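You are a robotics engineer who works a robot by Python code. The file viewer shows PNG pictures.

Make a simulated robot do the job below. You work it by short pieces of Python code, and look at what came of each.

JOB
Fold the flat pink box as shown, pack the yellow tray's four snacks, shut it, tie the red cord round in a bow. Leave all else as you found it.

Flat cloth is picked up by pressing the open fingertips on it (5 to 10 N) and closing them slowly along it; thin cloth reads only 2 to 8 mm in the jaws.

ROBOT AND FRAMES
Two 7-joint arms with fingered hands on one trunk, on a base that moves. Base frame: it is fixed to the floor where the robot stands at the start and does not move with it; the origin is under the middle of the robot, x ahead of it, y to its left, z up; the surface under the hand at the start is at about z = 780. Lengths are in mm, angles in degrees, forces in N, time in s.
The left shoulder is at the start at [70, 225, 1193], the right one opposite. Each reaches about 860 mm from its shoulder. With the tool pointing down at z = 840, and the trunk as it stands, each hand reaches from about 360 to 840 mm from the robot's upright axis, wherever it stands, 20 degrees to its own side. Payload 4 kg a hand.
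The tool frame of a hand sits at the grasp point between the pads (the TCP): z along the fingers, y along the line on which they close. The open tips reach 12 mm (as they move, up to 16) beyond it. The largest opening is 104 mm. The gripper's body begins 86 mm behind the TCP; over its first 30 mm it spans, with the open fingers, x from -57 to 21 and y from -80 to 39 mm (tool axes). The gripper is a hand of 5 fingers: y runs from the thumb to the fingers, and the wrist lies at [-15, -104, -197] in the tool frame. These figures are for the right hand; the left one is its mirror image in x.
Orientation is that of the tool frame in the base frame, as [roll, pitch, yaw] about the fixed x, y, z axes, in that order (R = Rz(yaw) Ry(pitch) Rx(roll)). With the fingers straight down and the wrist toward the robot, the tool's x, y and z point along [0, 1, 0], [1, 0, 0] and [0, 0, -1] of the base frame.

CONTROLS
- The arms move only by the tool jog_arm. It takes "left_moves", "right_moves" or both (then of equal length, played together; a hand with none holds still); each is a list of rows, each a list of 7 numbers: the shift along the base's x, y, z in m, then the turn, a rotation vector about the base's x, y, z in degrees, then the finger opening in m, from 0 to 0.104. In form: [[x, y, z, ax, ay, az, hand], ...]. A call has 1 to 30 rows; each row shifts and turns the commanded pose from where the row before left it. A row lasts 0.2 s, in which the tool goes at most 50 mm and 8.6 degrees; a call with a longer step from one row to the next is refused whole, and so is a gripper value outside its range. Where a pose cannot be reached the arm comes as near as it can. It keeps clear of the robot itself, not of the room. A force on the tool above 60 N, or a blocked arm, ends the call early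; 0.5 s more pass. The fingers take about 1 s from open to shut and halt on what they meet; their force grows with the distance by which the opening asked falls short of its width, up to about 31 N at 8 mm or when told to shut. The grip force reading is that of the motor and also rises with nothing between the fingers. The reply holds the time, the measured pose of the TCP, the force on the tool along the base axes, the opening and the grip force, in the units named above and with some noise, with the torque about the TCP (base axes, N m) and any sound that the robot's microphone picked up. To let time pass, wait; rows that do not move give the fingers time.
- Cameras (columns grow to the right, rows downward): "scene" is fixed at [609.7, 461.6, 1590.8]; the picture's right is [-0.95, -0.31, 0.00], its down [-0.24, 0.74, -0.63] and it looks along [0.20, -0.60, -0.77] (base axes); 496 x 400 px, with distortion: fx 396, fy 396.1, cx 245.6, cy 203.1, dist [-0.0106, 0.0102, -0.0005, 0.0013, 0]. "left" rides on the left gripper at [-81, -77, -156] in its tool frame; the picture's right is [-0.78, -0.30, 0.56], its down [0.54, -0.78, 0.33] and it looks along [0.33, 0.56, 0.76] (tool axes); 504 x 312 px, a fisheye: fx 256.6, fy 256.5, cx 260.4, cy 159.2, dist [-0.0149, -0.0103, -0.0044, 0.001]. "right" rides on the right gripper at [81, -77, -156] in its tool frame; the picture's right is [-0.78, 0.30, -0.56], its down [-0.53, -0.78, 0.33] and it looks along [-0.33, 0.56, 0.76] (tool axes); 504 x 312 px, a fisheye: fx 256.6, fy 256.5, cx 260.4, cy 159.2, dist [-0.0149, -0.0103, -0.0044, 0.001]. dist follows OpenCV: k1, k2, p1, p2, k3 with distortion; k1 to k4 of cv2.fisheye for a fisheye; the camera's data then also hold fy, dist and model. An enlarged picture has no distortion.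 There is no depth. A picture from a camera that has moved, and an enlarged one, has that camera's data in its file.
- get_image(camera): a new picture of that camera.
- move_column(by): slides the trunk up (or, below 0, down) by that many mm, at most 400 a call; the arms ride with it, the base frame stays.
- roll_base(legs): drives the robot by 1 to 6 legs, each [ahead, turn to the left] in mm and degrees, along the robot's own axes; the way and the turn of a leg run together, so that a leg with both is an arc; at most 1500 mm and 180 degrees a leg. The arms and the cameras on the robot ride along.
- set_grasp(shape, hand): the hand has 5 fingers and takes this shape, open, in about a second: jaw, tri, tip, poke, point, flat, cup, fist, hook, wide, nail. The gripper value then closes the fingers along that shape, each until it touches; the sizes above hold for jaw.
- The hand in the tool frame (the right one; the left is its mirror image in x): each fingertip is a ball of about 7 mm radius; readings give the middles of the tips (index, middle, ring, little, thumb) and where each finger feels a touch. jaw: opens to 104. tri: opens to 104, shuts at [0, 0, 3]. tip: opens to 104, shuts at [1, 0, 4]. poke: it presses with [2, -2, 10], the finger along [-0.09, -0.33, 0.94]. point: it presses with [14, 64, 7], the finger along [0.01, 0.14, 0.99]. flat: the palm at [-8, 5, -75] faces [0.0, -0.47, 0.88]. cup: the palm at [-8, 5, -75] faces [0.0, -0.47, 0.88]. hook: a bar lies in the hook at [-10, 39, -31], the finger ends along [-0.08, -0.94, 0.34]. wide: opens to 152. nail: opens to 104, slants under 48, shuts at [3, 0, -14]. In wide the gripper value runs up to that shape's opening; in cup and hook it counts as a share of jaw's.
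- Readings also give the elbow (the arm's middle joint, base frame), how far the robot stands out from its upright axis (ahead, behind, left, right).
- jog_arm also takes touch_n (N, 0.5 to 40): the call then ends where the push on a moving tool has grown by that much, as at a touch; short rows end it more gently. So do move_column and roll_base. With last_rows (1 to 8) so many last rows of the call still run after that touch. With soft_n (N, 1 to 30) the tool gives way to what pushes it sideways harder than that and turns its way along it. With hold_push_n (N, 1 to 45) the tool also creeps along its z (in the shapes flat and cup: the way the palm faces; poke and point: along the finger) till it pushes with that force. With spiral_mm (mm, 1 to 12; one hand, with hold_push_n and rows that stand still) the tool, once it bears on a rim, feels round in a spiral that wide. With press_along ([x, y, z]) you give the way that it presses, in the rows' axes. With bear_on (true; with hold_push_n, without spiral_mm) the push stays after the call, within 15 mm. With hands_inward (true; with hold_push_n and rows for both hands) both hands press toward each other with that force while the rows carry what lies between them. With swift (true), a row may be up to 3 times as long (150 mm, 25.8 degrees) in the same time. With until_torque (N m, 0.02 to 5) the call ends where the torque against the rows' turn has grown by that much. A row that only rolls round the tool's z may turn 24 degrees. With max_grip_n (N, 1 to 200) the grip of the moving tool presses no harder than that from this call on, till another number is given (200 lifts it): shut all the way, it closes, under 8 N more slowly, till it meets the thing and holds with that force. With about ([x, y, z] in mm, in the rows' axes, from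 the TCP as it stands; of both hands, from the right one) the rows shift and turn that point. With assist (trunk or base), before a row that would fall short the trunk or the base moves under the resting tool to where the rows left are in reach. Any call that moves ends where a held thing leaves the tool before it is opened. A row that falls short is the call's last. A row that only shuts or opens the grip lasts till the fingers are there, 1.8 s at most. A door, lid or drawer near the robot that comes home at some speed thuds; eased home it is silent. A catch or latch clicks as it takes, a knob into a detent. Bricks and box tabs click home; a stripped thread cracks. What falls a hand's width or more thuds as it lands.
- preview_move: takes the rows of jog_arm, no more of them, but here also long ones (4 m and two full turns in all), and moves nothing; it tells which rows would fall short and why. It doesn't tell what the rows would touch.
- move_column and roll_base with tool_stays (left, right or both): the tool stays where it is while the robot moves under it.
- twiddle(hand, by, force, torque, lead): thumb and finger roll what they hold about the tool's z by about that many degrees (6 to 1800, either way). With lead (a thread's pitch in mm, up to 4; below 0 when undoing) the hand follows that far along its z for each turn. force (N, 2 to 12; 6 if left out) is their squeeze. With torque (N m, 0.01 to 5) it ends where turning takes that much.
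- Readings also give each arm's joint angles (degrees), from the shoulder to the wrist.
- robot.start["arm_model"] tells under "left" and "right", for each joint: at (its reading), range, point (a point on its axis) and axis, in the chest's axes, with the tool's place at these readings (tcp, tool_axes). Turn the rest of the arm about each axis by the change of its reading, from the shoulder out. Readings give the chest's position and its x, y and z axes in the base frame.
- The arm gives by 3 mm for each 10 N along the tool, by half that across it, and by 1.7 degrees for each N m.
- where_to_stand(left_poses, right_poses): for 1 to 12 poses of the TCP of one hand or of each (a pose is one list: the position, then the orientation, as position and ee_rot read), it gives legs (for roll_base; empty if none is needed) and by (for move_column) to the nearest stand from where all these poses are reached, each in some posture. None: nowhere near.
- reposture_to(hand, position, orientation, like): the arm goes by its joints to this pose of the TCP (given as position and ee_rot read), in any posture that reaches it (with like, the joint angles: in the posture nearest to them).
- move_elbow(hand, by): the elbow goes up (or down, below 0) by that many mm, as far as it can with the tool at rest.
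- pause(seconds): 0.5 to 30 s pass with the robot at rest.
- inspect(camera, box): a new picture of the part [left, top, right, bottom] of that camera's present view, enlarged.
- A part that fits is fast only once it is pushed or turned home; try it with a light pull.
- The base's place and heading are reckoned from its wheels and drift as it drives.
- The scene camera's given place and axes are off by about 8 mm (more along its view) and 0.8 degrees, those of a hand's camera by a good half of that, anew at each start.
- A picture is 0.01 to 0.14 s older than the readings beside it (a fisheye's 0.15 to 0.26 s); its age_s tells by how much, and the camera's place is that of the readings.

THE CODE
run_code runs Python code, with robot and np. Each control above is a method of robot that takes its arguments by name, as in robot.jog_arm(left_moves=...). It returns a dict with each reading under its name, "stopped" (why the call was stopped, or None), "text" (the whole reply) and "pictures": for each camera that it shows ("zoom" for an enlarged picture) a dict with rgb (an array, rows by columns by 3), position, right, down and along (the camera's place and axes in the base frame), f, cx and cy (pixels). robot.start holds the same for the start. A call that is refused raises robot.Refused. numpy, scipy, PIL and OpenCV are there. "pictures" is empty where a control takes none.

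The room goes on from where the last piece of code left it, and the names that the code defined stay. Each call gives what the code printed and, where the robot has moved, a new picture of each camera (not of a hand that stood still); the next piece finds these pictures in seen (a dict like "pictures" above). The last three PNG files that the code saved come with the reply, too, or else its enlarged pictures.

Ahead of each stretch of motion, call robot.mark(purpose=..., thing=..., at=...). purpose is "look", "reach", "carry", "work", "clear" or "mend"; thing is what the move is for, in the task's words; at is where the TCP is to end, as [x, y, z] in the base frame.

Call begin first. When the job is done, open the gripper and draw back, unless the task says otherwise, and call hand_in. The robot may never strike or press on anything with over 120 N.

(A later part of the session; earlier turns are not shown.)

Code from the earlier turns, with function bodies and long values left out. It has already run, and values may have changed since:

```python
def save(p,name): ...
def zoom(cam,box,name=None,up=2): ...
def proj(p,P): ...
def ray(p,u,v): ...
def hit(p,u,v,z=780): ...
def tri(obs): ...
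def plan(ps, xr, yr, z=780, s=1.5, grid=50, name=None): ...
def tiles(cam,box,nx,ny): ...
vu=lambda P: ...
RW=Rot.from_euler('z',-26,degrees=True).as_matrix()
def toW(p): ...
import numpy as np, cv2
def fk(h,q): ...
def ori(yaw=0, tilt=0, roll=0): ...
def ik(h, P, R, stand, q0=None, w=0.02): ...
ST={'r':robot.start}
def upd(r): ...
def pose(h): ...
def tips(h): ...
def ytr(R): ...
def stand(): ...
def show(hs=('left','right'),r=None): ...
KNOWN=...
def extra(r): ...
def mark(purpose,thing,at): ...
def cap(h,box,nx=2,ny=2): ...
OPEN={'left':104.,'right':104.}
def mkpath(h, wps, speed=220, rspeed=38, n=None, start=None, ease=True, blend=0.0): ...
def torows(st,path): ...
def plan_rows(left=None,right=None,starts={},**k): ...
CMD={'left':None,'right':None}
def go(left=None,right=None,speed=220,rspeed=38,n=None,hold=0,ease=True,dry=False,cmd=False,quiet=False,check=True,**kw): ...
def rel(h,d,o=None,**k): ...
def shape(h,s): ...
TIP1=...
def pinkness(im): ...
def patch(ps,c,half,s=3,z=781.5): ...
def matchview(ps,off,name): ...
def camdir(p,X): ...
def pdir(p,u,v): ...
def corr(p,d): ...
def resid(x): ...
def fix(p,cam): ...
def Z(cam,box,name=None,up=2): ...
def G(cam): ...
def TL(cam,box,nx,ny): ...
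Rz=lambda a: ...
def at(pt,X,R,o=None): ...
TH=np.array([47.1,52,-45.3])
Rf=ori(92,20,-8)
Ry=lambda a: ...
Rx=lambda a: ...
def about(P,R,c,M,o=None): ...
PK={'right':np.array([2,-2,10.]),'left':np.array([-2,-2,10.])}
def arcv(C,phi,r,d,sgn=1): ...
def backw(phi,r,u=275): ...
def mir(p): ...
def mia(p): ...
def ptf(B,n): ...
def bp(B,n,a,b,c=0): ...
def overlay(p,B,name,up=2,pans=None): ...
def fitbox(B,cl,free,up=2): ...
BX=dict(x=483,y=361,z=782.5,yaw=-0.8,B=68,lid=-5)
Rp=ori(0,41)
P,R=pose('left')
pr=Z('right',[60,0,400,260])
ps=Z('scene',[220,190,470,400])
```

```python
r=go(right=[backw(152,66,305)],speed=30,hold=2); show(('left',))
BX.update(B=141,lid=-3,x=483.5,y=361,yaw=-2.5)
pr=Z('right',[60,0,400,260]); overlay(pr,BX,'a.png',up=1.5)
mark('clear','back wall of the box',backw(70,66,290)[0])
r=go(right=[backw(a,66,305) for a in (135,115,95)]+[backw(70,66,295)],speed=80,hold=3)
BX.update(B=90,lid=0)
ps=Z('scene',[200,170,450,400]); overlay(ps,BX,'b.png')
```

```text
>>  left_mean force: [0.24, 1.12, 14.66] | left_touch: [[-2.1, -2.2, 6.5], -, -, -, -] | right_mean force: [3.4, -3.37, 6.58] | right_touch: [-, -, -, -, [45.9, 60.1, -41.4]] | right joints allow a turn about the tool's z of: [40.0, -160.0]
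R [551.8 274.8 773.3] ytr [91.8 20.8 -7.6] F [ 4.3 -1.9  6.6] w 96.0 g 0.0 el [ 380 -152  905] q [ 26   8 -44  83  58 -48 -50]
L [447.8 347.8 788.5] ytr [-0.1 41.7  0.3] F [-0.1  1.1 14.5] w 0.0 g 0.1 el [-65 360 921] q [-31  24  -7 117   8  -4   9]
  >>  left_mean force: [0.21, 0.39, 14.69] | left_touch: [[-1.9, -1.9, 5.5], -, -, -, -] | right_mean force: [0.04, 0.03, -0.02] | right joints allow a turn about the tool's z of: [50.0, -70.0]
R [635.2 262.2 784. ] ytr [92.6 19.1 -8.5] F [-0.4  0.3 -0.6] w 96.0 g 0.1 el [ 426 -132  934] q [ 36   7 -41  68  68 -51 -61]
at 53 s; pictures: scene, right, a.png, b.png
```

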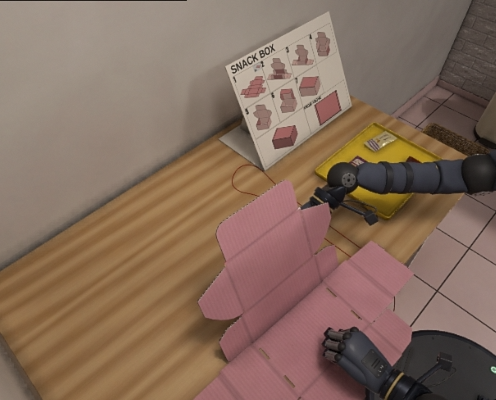

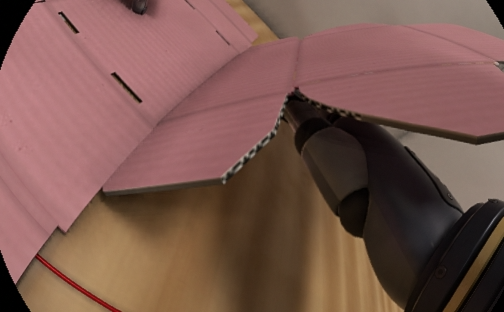

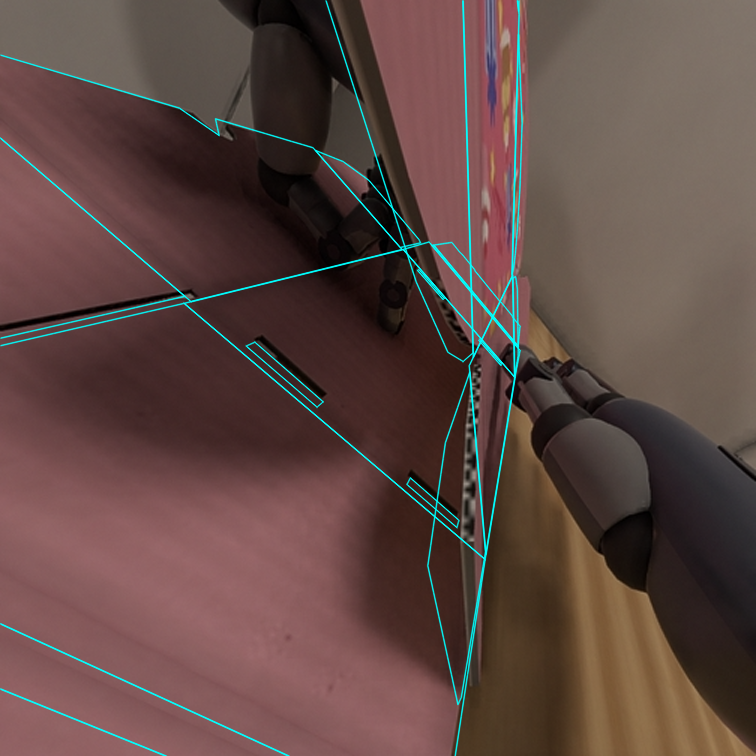

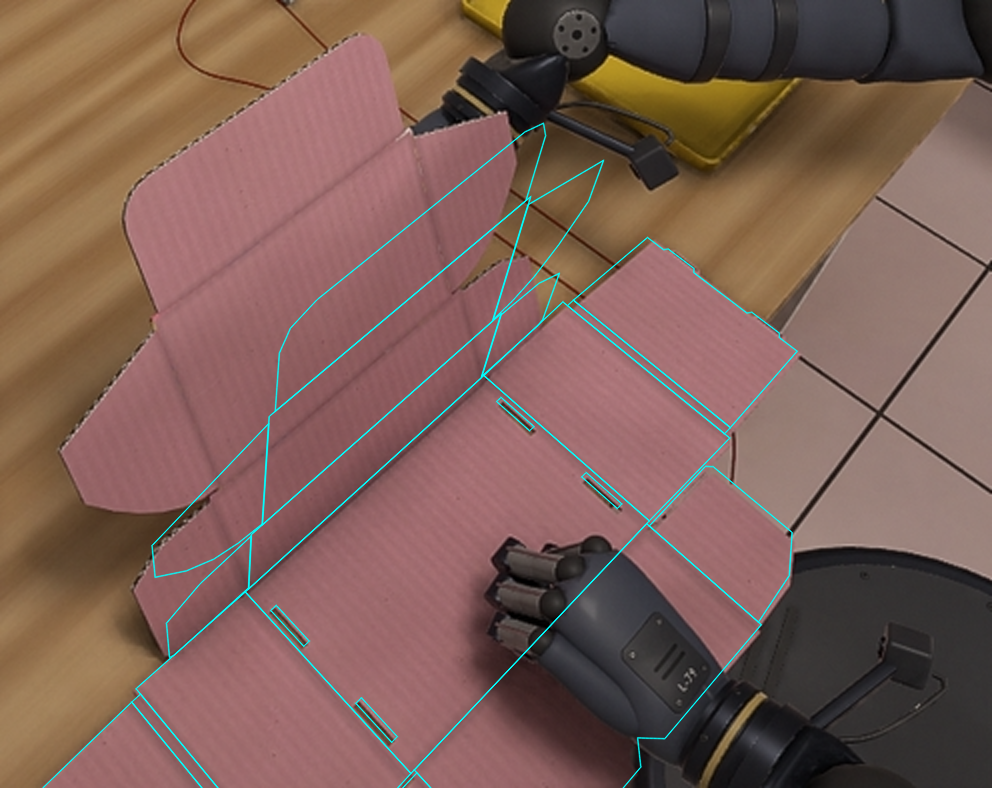

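```python
fitbox(BX,[(ps,(157,316),'lid',(281.5,97)),(ps,(412,134),'lid',(281.5,-97)),(ps,(216,493),'lid',(150.5,97)),(ps,(455,292),'lid',(150.5,-97)),(ps,(135,585),'BL',(131,167.5))],['B','lid'])
pr=Z('right',[60,0,400,260]); overlay(pr,BX,'a.png',up=1.5)
pl=Z('left',[150,0,504,312]); overlay(pl,BX,'b.png',up=1.5)
```

```text
{'B': 66.3, 'lid': 1.1} res [2.6 4.8 4.4 3.  3.5]
at 53 s; pictures: a.png, b.png
```

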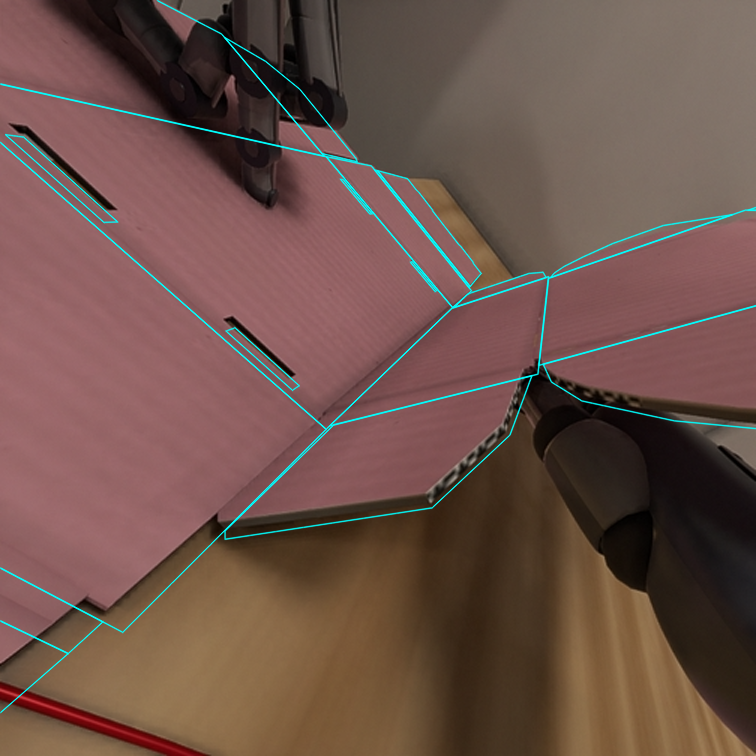

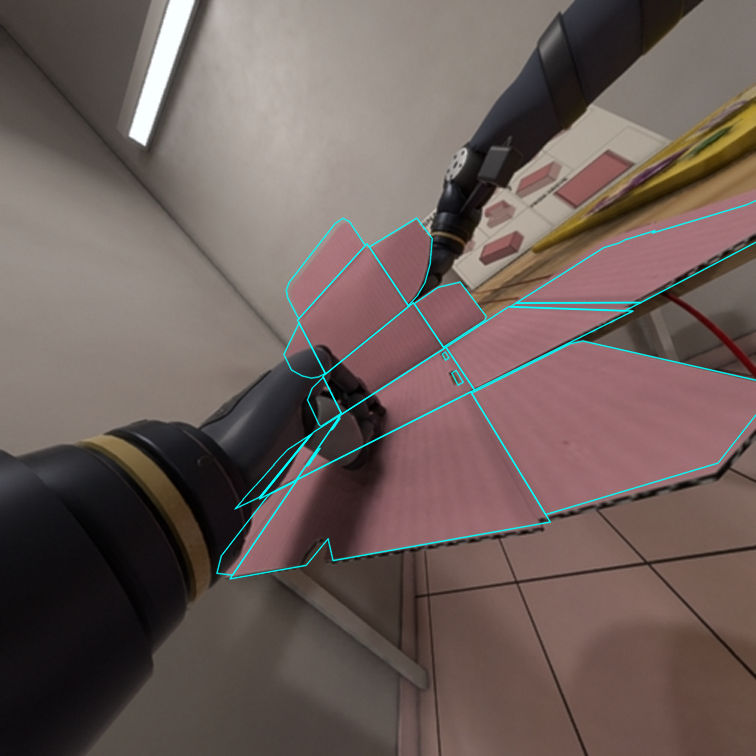

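```python
def toolpt(p,ps_,uv,x,up=2):
    P,R=ps_; d=R.T@ray(p,(uv[0]+.5)/up-.5,(uv[1]+.5)/up-.5); c=R.T@(p['position']-P); return np.round(c+d*(x-c[0])/d[0])
pp=fix(TIP1['right'][0],'scene'); po=TIP1['right'][1]
for n,uv,x in[('iMCP',(392,275),10),('iPIP',(270,428),8),('iDIP',(205,492),7),('itip',(172,507),6),('mMCP',(405,195),-10),('mPIP',(212,318),-10),('mDIP',(172,415),-11),('tCMC',(735,330),8),('tMCP',(735,515),4),('tIP',(735,648),2),('ttip',(742,700),0),('back',(705,118),-15),('cuff',(940,130),-15)]: print(n,toolpt(pp,po,uv,x))
print(np.round(tips('right'),1), np.round(tips('left'),1))
import inspect as _i
def go(left=None,right=None,speed=220,rspeed=38,n=None,hold=0,ease=True,dry=False,quiet=False,check=True,**kw):
    starts={}
    for h in CMD:
        if CMD[h] is not None and (np.linalg.norm(ST['r'][h+'_ft_force'])>1.8 or np.linalg.norm(CMD[h][0]-pose(h)[0])<1.5): starts[h]=CMD[h]
    pp=plan_rows(left,right,starts=starts,speed=speed,rspeed=rspeed,n=n,ease=ease)
    rows={h:torows(*pp[h]) for h in pp}
    for h in rows: rows[h]+=[[0,0,0,0,0,0,rows[h][-1][6]]]*hold
    N=len(next(iter(rows.values())))
    for i in range(0,N,30):
        a={h+'_moves':rows[h][i:i+30] for h in rows}
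        if dry or check:
            t=robot.preview_move(**a)['text']
            if dry: print(N,'rows:',t.split('\n')[0] if t.startswith('every') else t); return pp
            if not t.startswith('every'):
                print('NOT RUN:',t); raise RuntimeError('reach')
        r=upd(robot.jog_arm(**a,**kw))
        if not quiet or r['stopped']: extra(r)
        if r['stopped']:
            for h in rows: CMD[h]=None; OPEN[h]=pp[h][1][-1][2] if abs(pp[h][1][-1][2]-OPEN[h])<1e-6 else r[h+'_gripper_width']
            break
    else:
        for h in rows: OPEN[h]=pp[h][1][-1][2]; CMD[h]=None if ('hold_push_n' in kw or 'soft_n' in kw) else pp[h][1][-1][:2]
    if not quiet: show(tuple(rows))
    return r
def cpose(h): return CMD[h] if CMD[h] is not None else pose(h)
def rel(h,d,o=None,**k):
    if CMD[h] is None: CMD[h]=pose(h)
    P,R=CMD[h]; return go(**{h:[(P+np.array(d,float),R,o)]},**k)
def extra(r):
    t=[l for l in r['text'].split('\n') if not l.startswith(KNOWN) and 'joints allow' not in l and not l.startswith('stopped in') and 'mean force' not in l]
    t+=[h[0].upper()+'mean '+str(np.round(RW.T@np.array(r[h+'_mean force']),2)) for h in('left','right') if h+'_mean force' in r]
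    if t or r['stopped']: print('  >>',(r['stopped'] or '')[:110],' | '.join(t))
CMD['left']=None;CMD['right']=None
```

```text
iMCP [ 10.  32. -78.]
iPIP [  8.  45. -29.]
iDIP [ 7. 53. -6.]
itip [ 6. 59.  2.]
mMCP [-10.  36. -81.]
mPIP [-10.  65. -35.]
mDIP [-11.  67.  -6.]
tCMC [  8. -30. -91.]
tMCP [  4. -43. -46.]
tIP [  2. -53. -12.]
ttip [  0. -59.   2.]
back [ -15.  -10. -116.]
cuff [ -15.  -48. -129.]
[[611.6 343.3 836.6]
 [633.1 356.2 838.1]
 [655.7 347.9 843. ]
 [678.6 324.7 850.6]
 [584.5 297.9 839.4]] [[450.3 346.  786.9]
 [413.9 356.5 821.1]
 [405.5 372.6 825.6]
 [400.8 385.3 830. ]
 [418.  341.7 817.1]]
at 53 s; pictures: none, as the robot has not moved
```

```python
IT={'left':np.array([-1,5.,3.5]),'right':np.array([1,5.,3.5])}
print(ST['r']['left_fingertips'][0])
for yaw,tilt in[(0,60),(0,50),(-20,55),(15,55)]:
    Rq=ori(yaw,tilt); w=at(IT['left'],[352,400,762],Rq,104)
    q,e,el,wr=ik('left',w[0],w[1],stand(),ST['r']['left_joint angles']); print(yaw,tilt,round(e,1),np.round(q),np.round(el),np.round(wr))
    go(left=[at(IT['left'],[440,360,810],ori(0,45),104),at(IT['left'],[315,400,810],Rq,104),at(IT['left'],[315,400,762],Rq,104),w],dry=True)
go(right=[at(TH,[590,150,850],Rf,104),at(IT['right'],[510,250,850],ori(90,10),104),at(IT['right'],[510,330,800],ori(90,10),104)],dry=True)
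```

```text
[-1.9, 0.7, 2.7]
0 60 0.0 [-42.  28.  -2.  98.  11.  43.  10.] [-114.  371.  962.] [123. 416. 768.]
7 rows: every row is in reach
0 50 0.0 [-46.  29.   1. 107.   8.  28.  14.] [-129.  374.  977.] [128. 416. 807.]
7 rows: every row is in reach
-20 55 0.0 [-38.  39.  -1.  95.  -9.  47.  36.] [-93. 432. 978.] [144. 493. 788.]
7 rows: every row is in reach
15 55 0.0 [-45.  19.  -2. 107.  27.  33. -12.] [-128.  317.  958.] [128. 357. 788.]
7 rows: every row is in reach
11 rows: every row is in reach
at 53 s; pictures: scene
```

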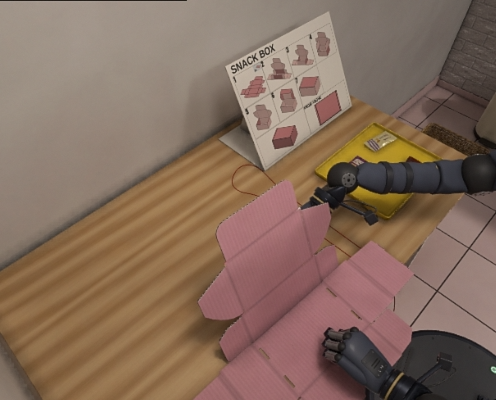

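```python
mark('reach','base of the box',[512,335,790])
r=go(right=[at(TH,[592,250,838],Rf,104),at(TH,[575,110,850],ori(92,16,-4),104)])
shape('right','poke')
ps=Z('scene',[180,170,430,400]); overlay(ps,BX,'a.png')
```

```text
>>  left_touch: [[-1.7, -1.5, 6.2], -, -, -, -]
R [626.9  73.5 797.5] ytr [92.  16.  -4.2] F [ 0.7 -0.2 -0.2] w 96.0 g 0.0 el [ 397 -278  938] q [ 25  30 -31  89  80 -62 -61]
  >>  left_touch: [[-1.6, -1.7, 5.7], -, -, -, -]
right poke 0.0 [[1.6, 5.4, 5.7], [-8.6, -3.1, -43.3], [-25.1, -6.8, -52.0], [-38.0, -8.5, -56.2], [9.5, 1.8, -39.5]]
at 56 s; pictures: scene, right, a.png
```

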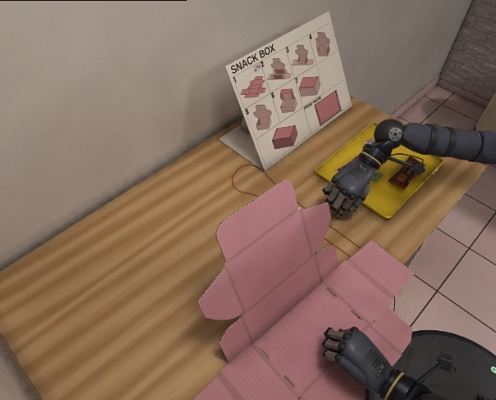

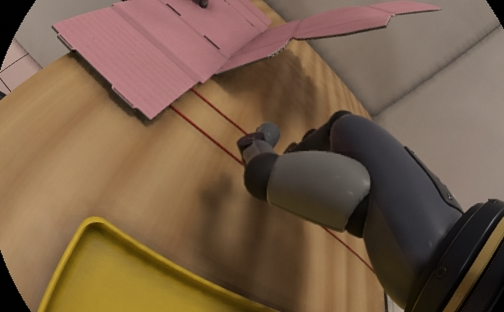

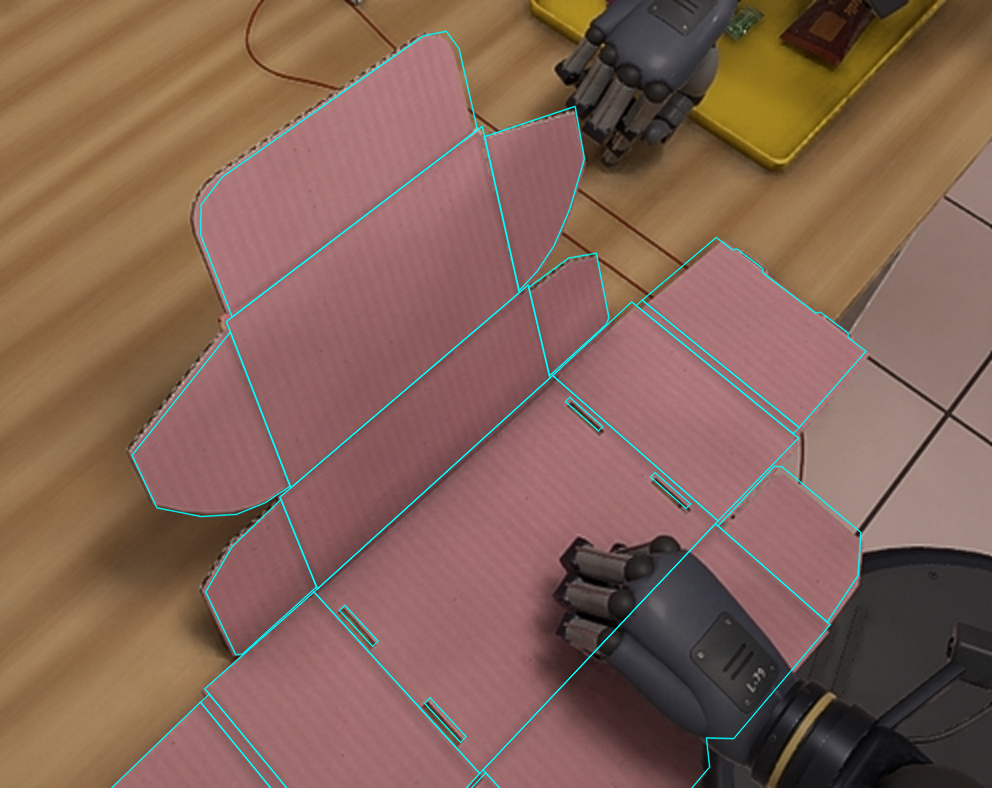

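```python
IT={'left':np.array([-1.6,5.4,5.5]),'right':np.array([1.6,5.4,5.5])}
Rh=ori(90,18); Rq=ori(0,58)
P,R=pose('left'); CMD['left']=None
mark('reach','front wall of the box',at(IT['left'],[350,400,764],Rq)[0])
go(left=[(P+[-5,0,22],R,104),at(IT['left'],[400,375,812],ori(0,50),104),at(IT['left'],[312,400,806],Rq,104),at(IT['left'],[308,400,768],Rq,104)],
   right=[at(IT['right'],[520,130,825],ori(91,17),104),at(IT['right'],[508,240,825],Rh,104),at(IT['right'],[513,345,799],Rh,104)],speed=200)
r=go(right=[at(IT['right'],[513,345,775],Rh,104)],speed=25,ease=False,touch_n=6,quiet=True)
r=rel('right',[0,0,-7],hold=2)
r=go(left=[at(IT['left'],[325,400,760],Rq,104),at(IT['left'],[349,400,760],Rq,104)],speed=120)
pr=Z('right',[40,0,400,312]); overlay(pr,BX,'a.png',up=1.5)
print(np.round(tips('left')[0],1),np.round(tips('right')[0],1))
```

```text
L [297.9 401.3 756. ] ytr [ 0.2 56.8 -0.2] F [ 0.4 -0.1  0.4] w 0.0 g 0.0 el [-144  361  993] q [-50  28   2 100   9  45  12]
R [514.  340.2 801.3] ytr [89.7 17.7  0. ] F [-0.6  0.1  0.2] w 0.0 g 0.0 el [399 -97 919] q [ 32   0 -51  80  50 -50 -31]
  >> stopped in row 5 (right hand): the force on the tool changed by as much as was asked; the commanded pose now l right_touch: [[4.1, 4.3, 11.4], -, -, -, -]
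  >>  right_touch: [[5.3, 3.4, 11.5], -, -, -, -] | Lmean [-0.34  0.33  0.52] | Rmean [ 1.63  0.23 10.27]
R [514.9 340.9 792.2] ytr [90.  18.8  0.1] F [-0.2  0.7 10.8] w 0.0 g 0.2 el [393 -99 917] q [ 31   0 -51  78  52 -48 -34]
  >>  left_touch: [[-6.1, 16.3, -22.3], [10.1, 19.1, -23.1], -, -, -] | right_touch: [[5.1, 3.5, 10.9], -, -, -, -]
L [339.7 402.3 757.7] ytr [-0.1 57.8  0.2] F [-2.1  1.3 -0.6] w 0.0 g 0.2 el [-119  370  965] q [-43  27   0  99   8  41  13]
[341.  399.8 755.6] [512.  341.  788.4]
at 62 s; pictures: scene, right, left, a.png
```

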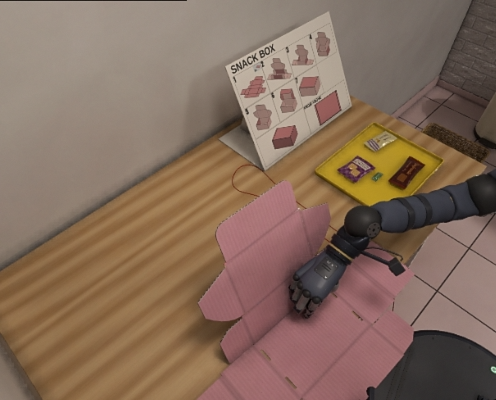

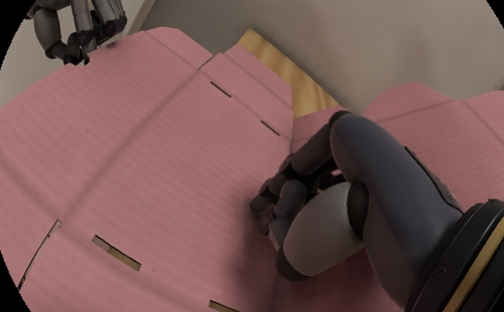

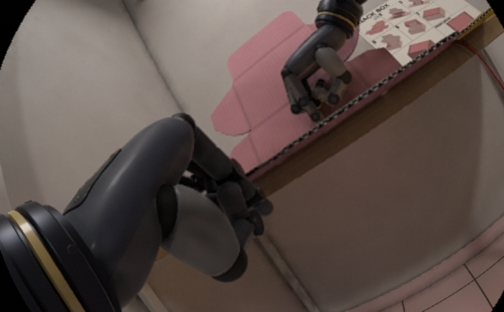

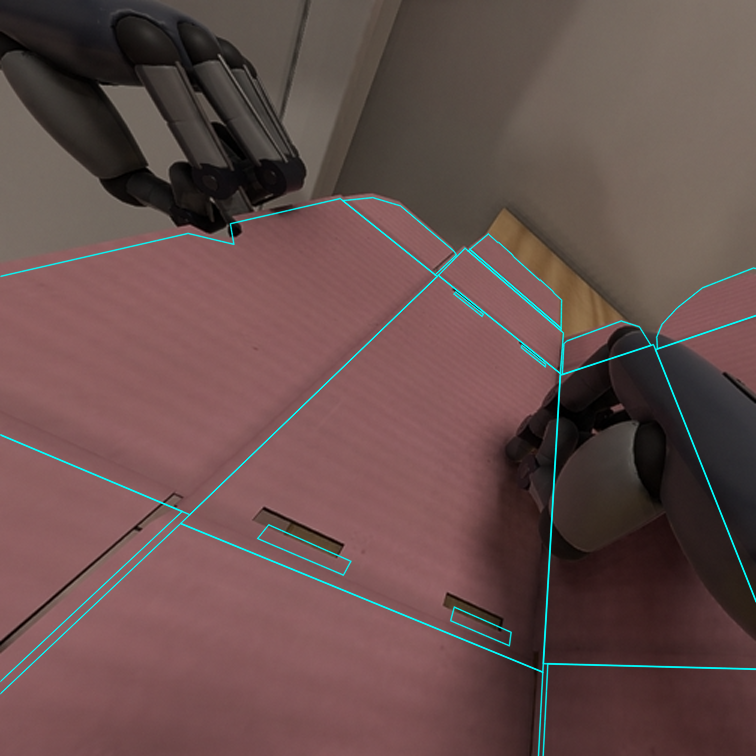

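```python
r=rel('right',[0,0,-5],quiet=True)
CF=(417.5,783)
def frontw(phi,r,u=395,R=None): x=arcv(CF,phi,r,11,-1); return at(IT['left'],[x[0],u,x[1]],Rq if R is None else R,104)
mark('work','front wall of the box',frontw(136,68)[0])
r=go(left=[frontw(-3,73),frontw(12,73),frontw(30,71),frontw(45,69),frontw(60,68),frontw(75,68),frontw(90,68)],speed=70,hold=3); show(('right',))
BX.update(F=84)
pr=Z('right',[40,0,400,312]); overlay(pr,BX,'a.png',up=1.5)
ps=Z('scene',[220,220,440,400]); overlay(ps,BX,'b.png')
```

```text
>>  left_touch: [[-4.6, 2.9, 11.7], -, -, -, -] | right_touch: [[6.5, -1.0, 10.3], -, -, -, -] | Lmean [-3.41 -0.2  -1.74] | Rmean [ 1.55  5.13 16.85]
L [398.6 396.3 847.9] ytr [-0.3 57.8  0.2] F [-3.5 -0.4 -1.7] w 0.0 g 0.1 el [-117  382  968] q [-42  29   3 117  11  22  13]
R [516.1 343.2 793. ] ytr [90.  19.3 -0.1] F [ 2.   5.3 17. ] w 0.0 g 0.0 el [395 -98 920] q [ 31   0 -51  77  52 -48 -34]
at 66 s; pictures: scene, left, a.png, b.png
```

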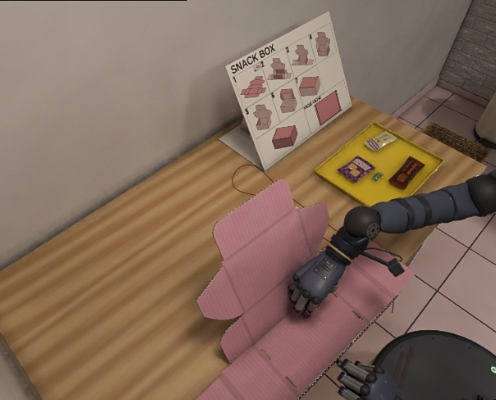

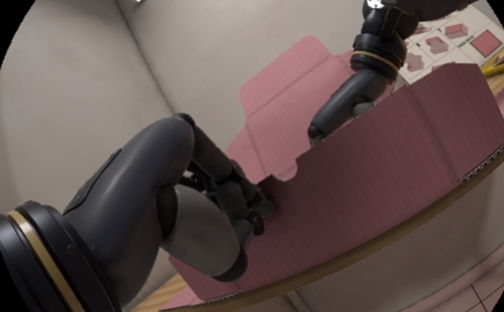

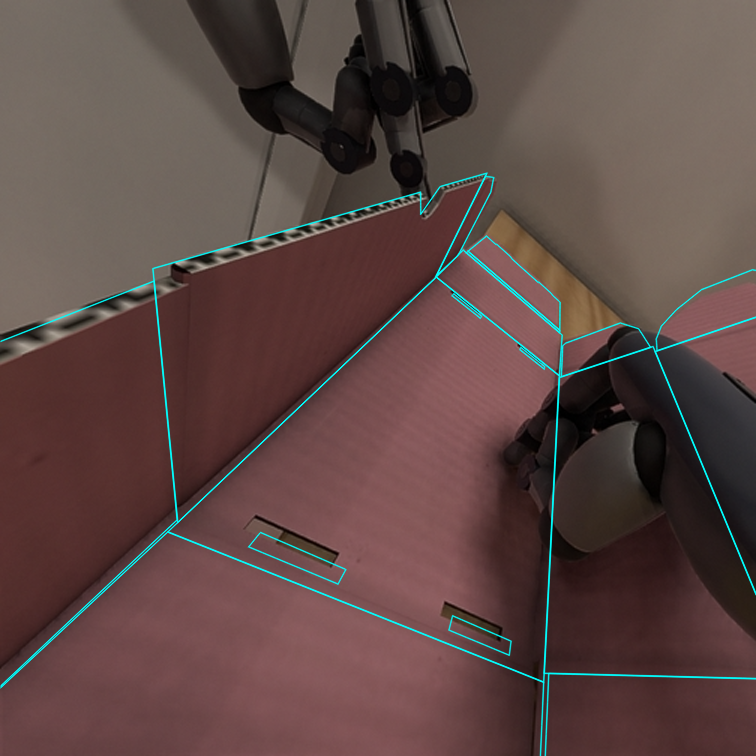

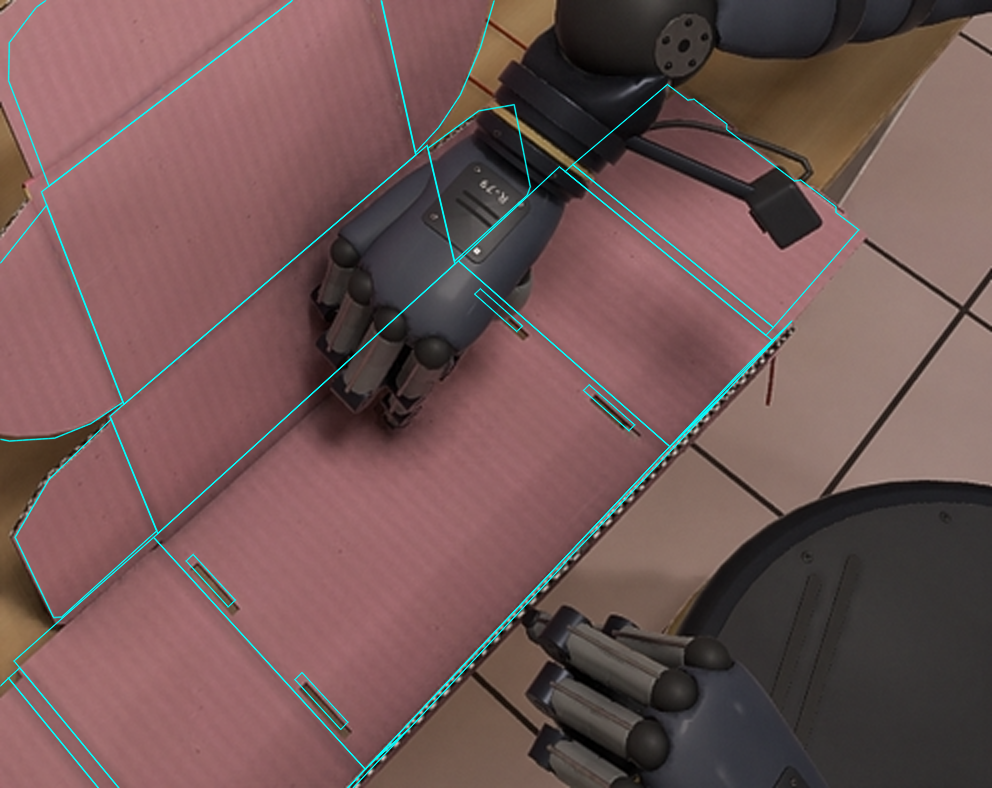

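```python
CF=(416.5,783)
r=go(left=[frontw(105,68),frontw(120,68),frontw(134,68)],speed=70,hold=3)
for t in (1,3):
    r=upd(robot.pause(seconds=t)); extra(r)
BX.update(F=130,x=482,y=362,yaw=-3.2,z=783.5)
pr=Z('right',[40,0,400,312]); overlay(pr,BX,'a.png',up=1.5)
print(np.round(tips('left')[0],1))
```

```text
>>  left_touch: [[-4.9, 6.1, 12.0], -, -, -, -] | right_touch: [[6.4, -1.3, 10.1], -, -, -, -] | Lmean [-2.32  0.67  1.13] | Rmean [ 1.79  5.32 16.87]
L [446.9 397.4 838.4] ytr [-0.2 58.   0.1] F [-1.9  1.1  1.4] w 0.0 g 0.0 el [-70 385 936] q [-32  28  -1 112  10  18  13]
  >>  left_touch: [[-4.1, 6.5, 11.9], -, -, -, -] | right_touch: [[5.1, -0.7, 9.6], -, -, -, -] | Lmean [-1.12  0.83  1.85] | Rmean [ 1.64  5.45 16.94]
  >>  left_touch: [[-4.6, 6.1, 12.0], -, -, -, -] | right_touch: [[5.9, -0.3, 10.1], -, -, -, -] | Lmean [-1.87  0.13  1.18] | Rmean [ 1.61  5.32 16.81]
[452.6 395.4 836.4]
at 72 s; pictures: scene, left, a.png
```

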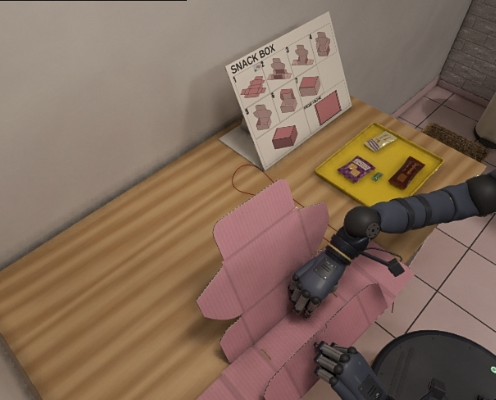

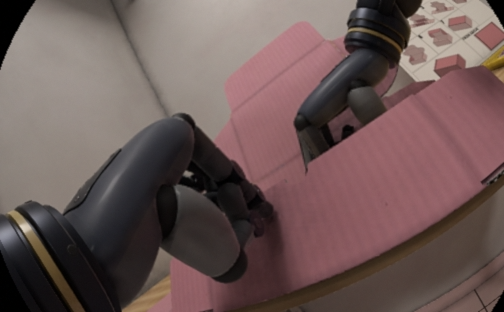

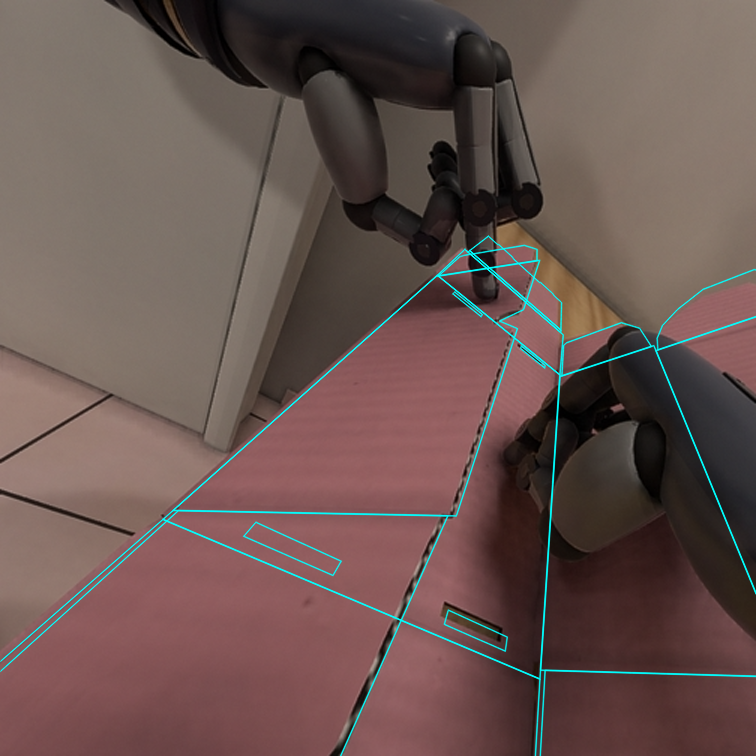

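```python
r=go(left=[frontw(141,68)],speed=30,hold=3)
F=RW.T@np.array(r['left_mean force'])
if np.linalg.norm(F)<4:
    r=go(left=[frontw(147,68)],speed=30,hold=3)
BX.update(F=138)
pr=Z('right',[40,0,400,312]); overlay(pr,BX,'a.png',up=1.5)
```

```text
>>  left_touch: [[-4.1, 6.6, 12.2], -, -, -, -] | right_touch: [[6.2, -0.8, 10.3], -, -, -, -] | Lmean [-4.07 -0.56  3.03] | Rmean [ 2.46  5.26 16.39]
L [453.1 396.7 832. ] ytr [-0.3 58.1  0.1] F [-6.3 -0.8  2.8] w 0.0 g 0.0 el [-65 386 932] q [-30  28  -2 111  10  18  13]
at 74 s; pictures: scene, left, a.png
```

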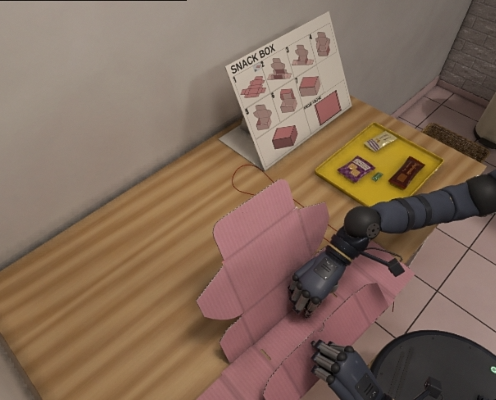

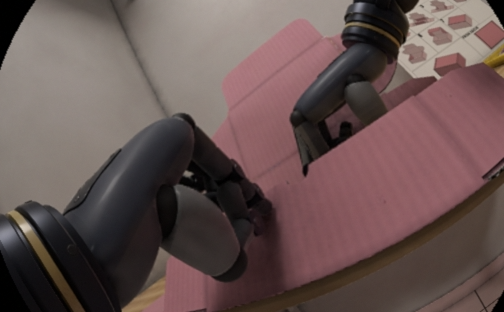

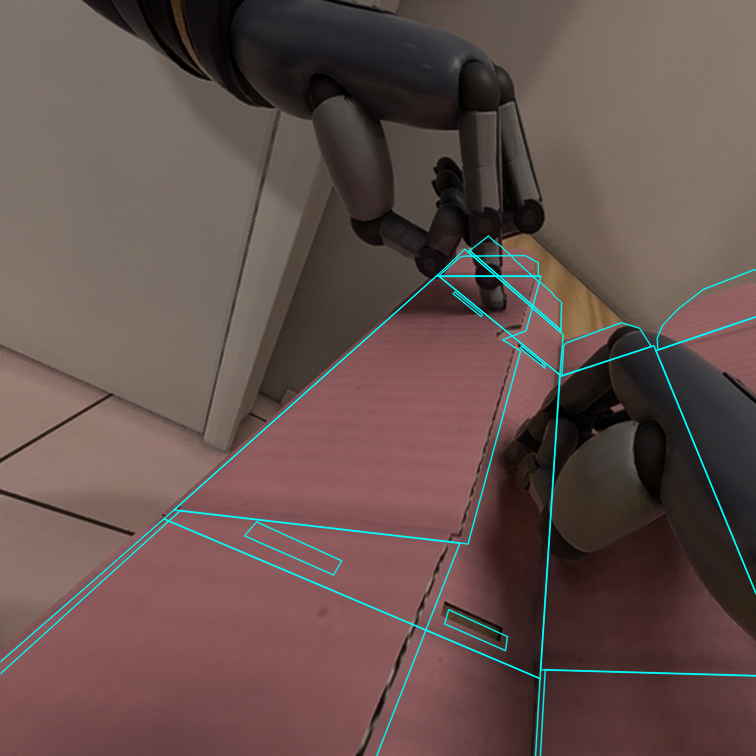

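```python
mark('reach','left front ear',[378,505,850])
r=go(left=[frontw(120,68),frontw(100,68),frontw(80,68,400,ori(0,52)),at(IT['left'],[366,430,842],ori(5,42),104),at(IT['left'],[372,500,838],ori(12,25),104)],speed=130,hold=2)
BX.update(F=72)
pr=Z('right',[40,0,400,312]); overlay(pr,BX,'a.png',up=1.5)
pd=Z('right',[0,0,200,140],'b.png',up=1.5)
ps=Z('scene',[200,200,450,400]); overlay(ps,BX,'c.png')
```

```text
>>  right_touch: [[6.7, -0.5, 9.6], -, -, -, -] | Lmean [-0.05 -0.21 -0.12] | Rmean [ 1.24  5.11 17.14]
L [365.5 501.5 839.3] ytr [11.7 25.2  0. ] F [ 0.2 -0.2 -0.7] w 0.0 g 0.1 el [-120  453 1023] q [-48  44  21 128  23 -23  24]
at 77 s; pictures: scene, left, a.png, b.png, c.png
```

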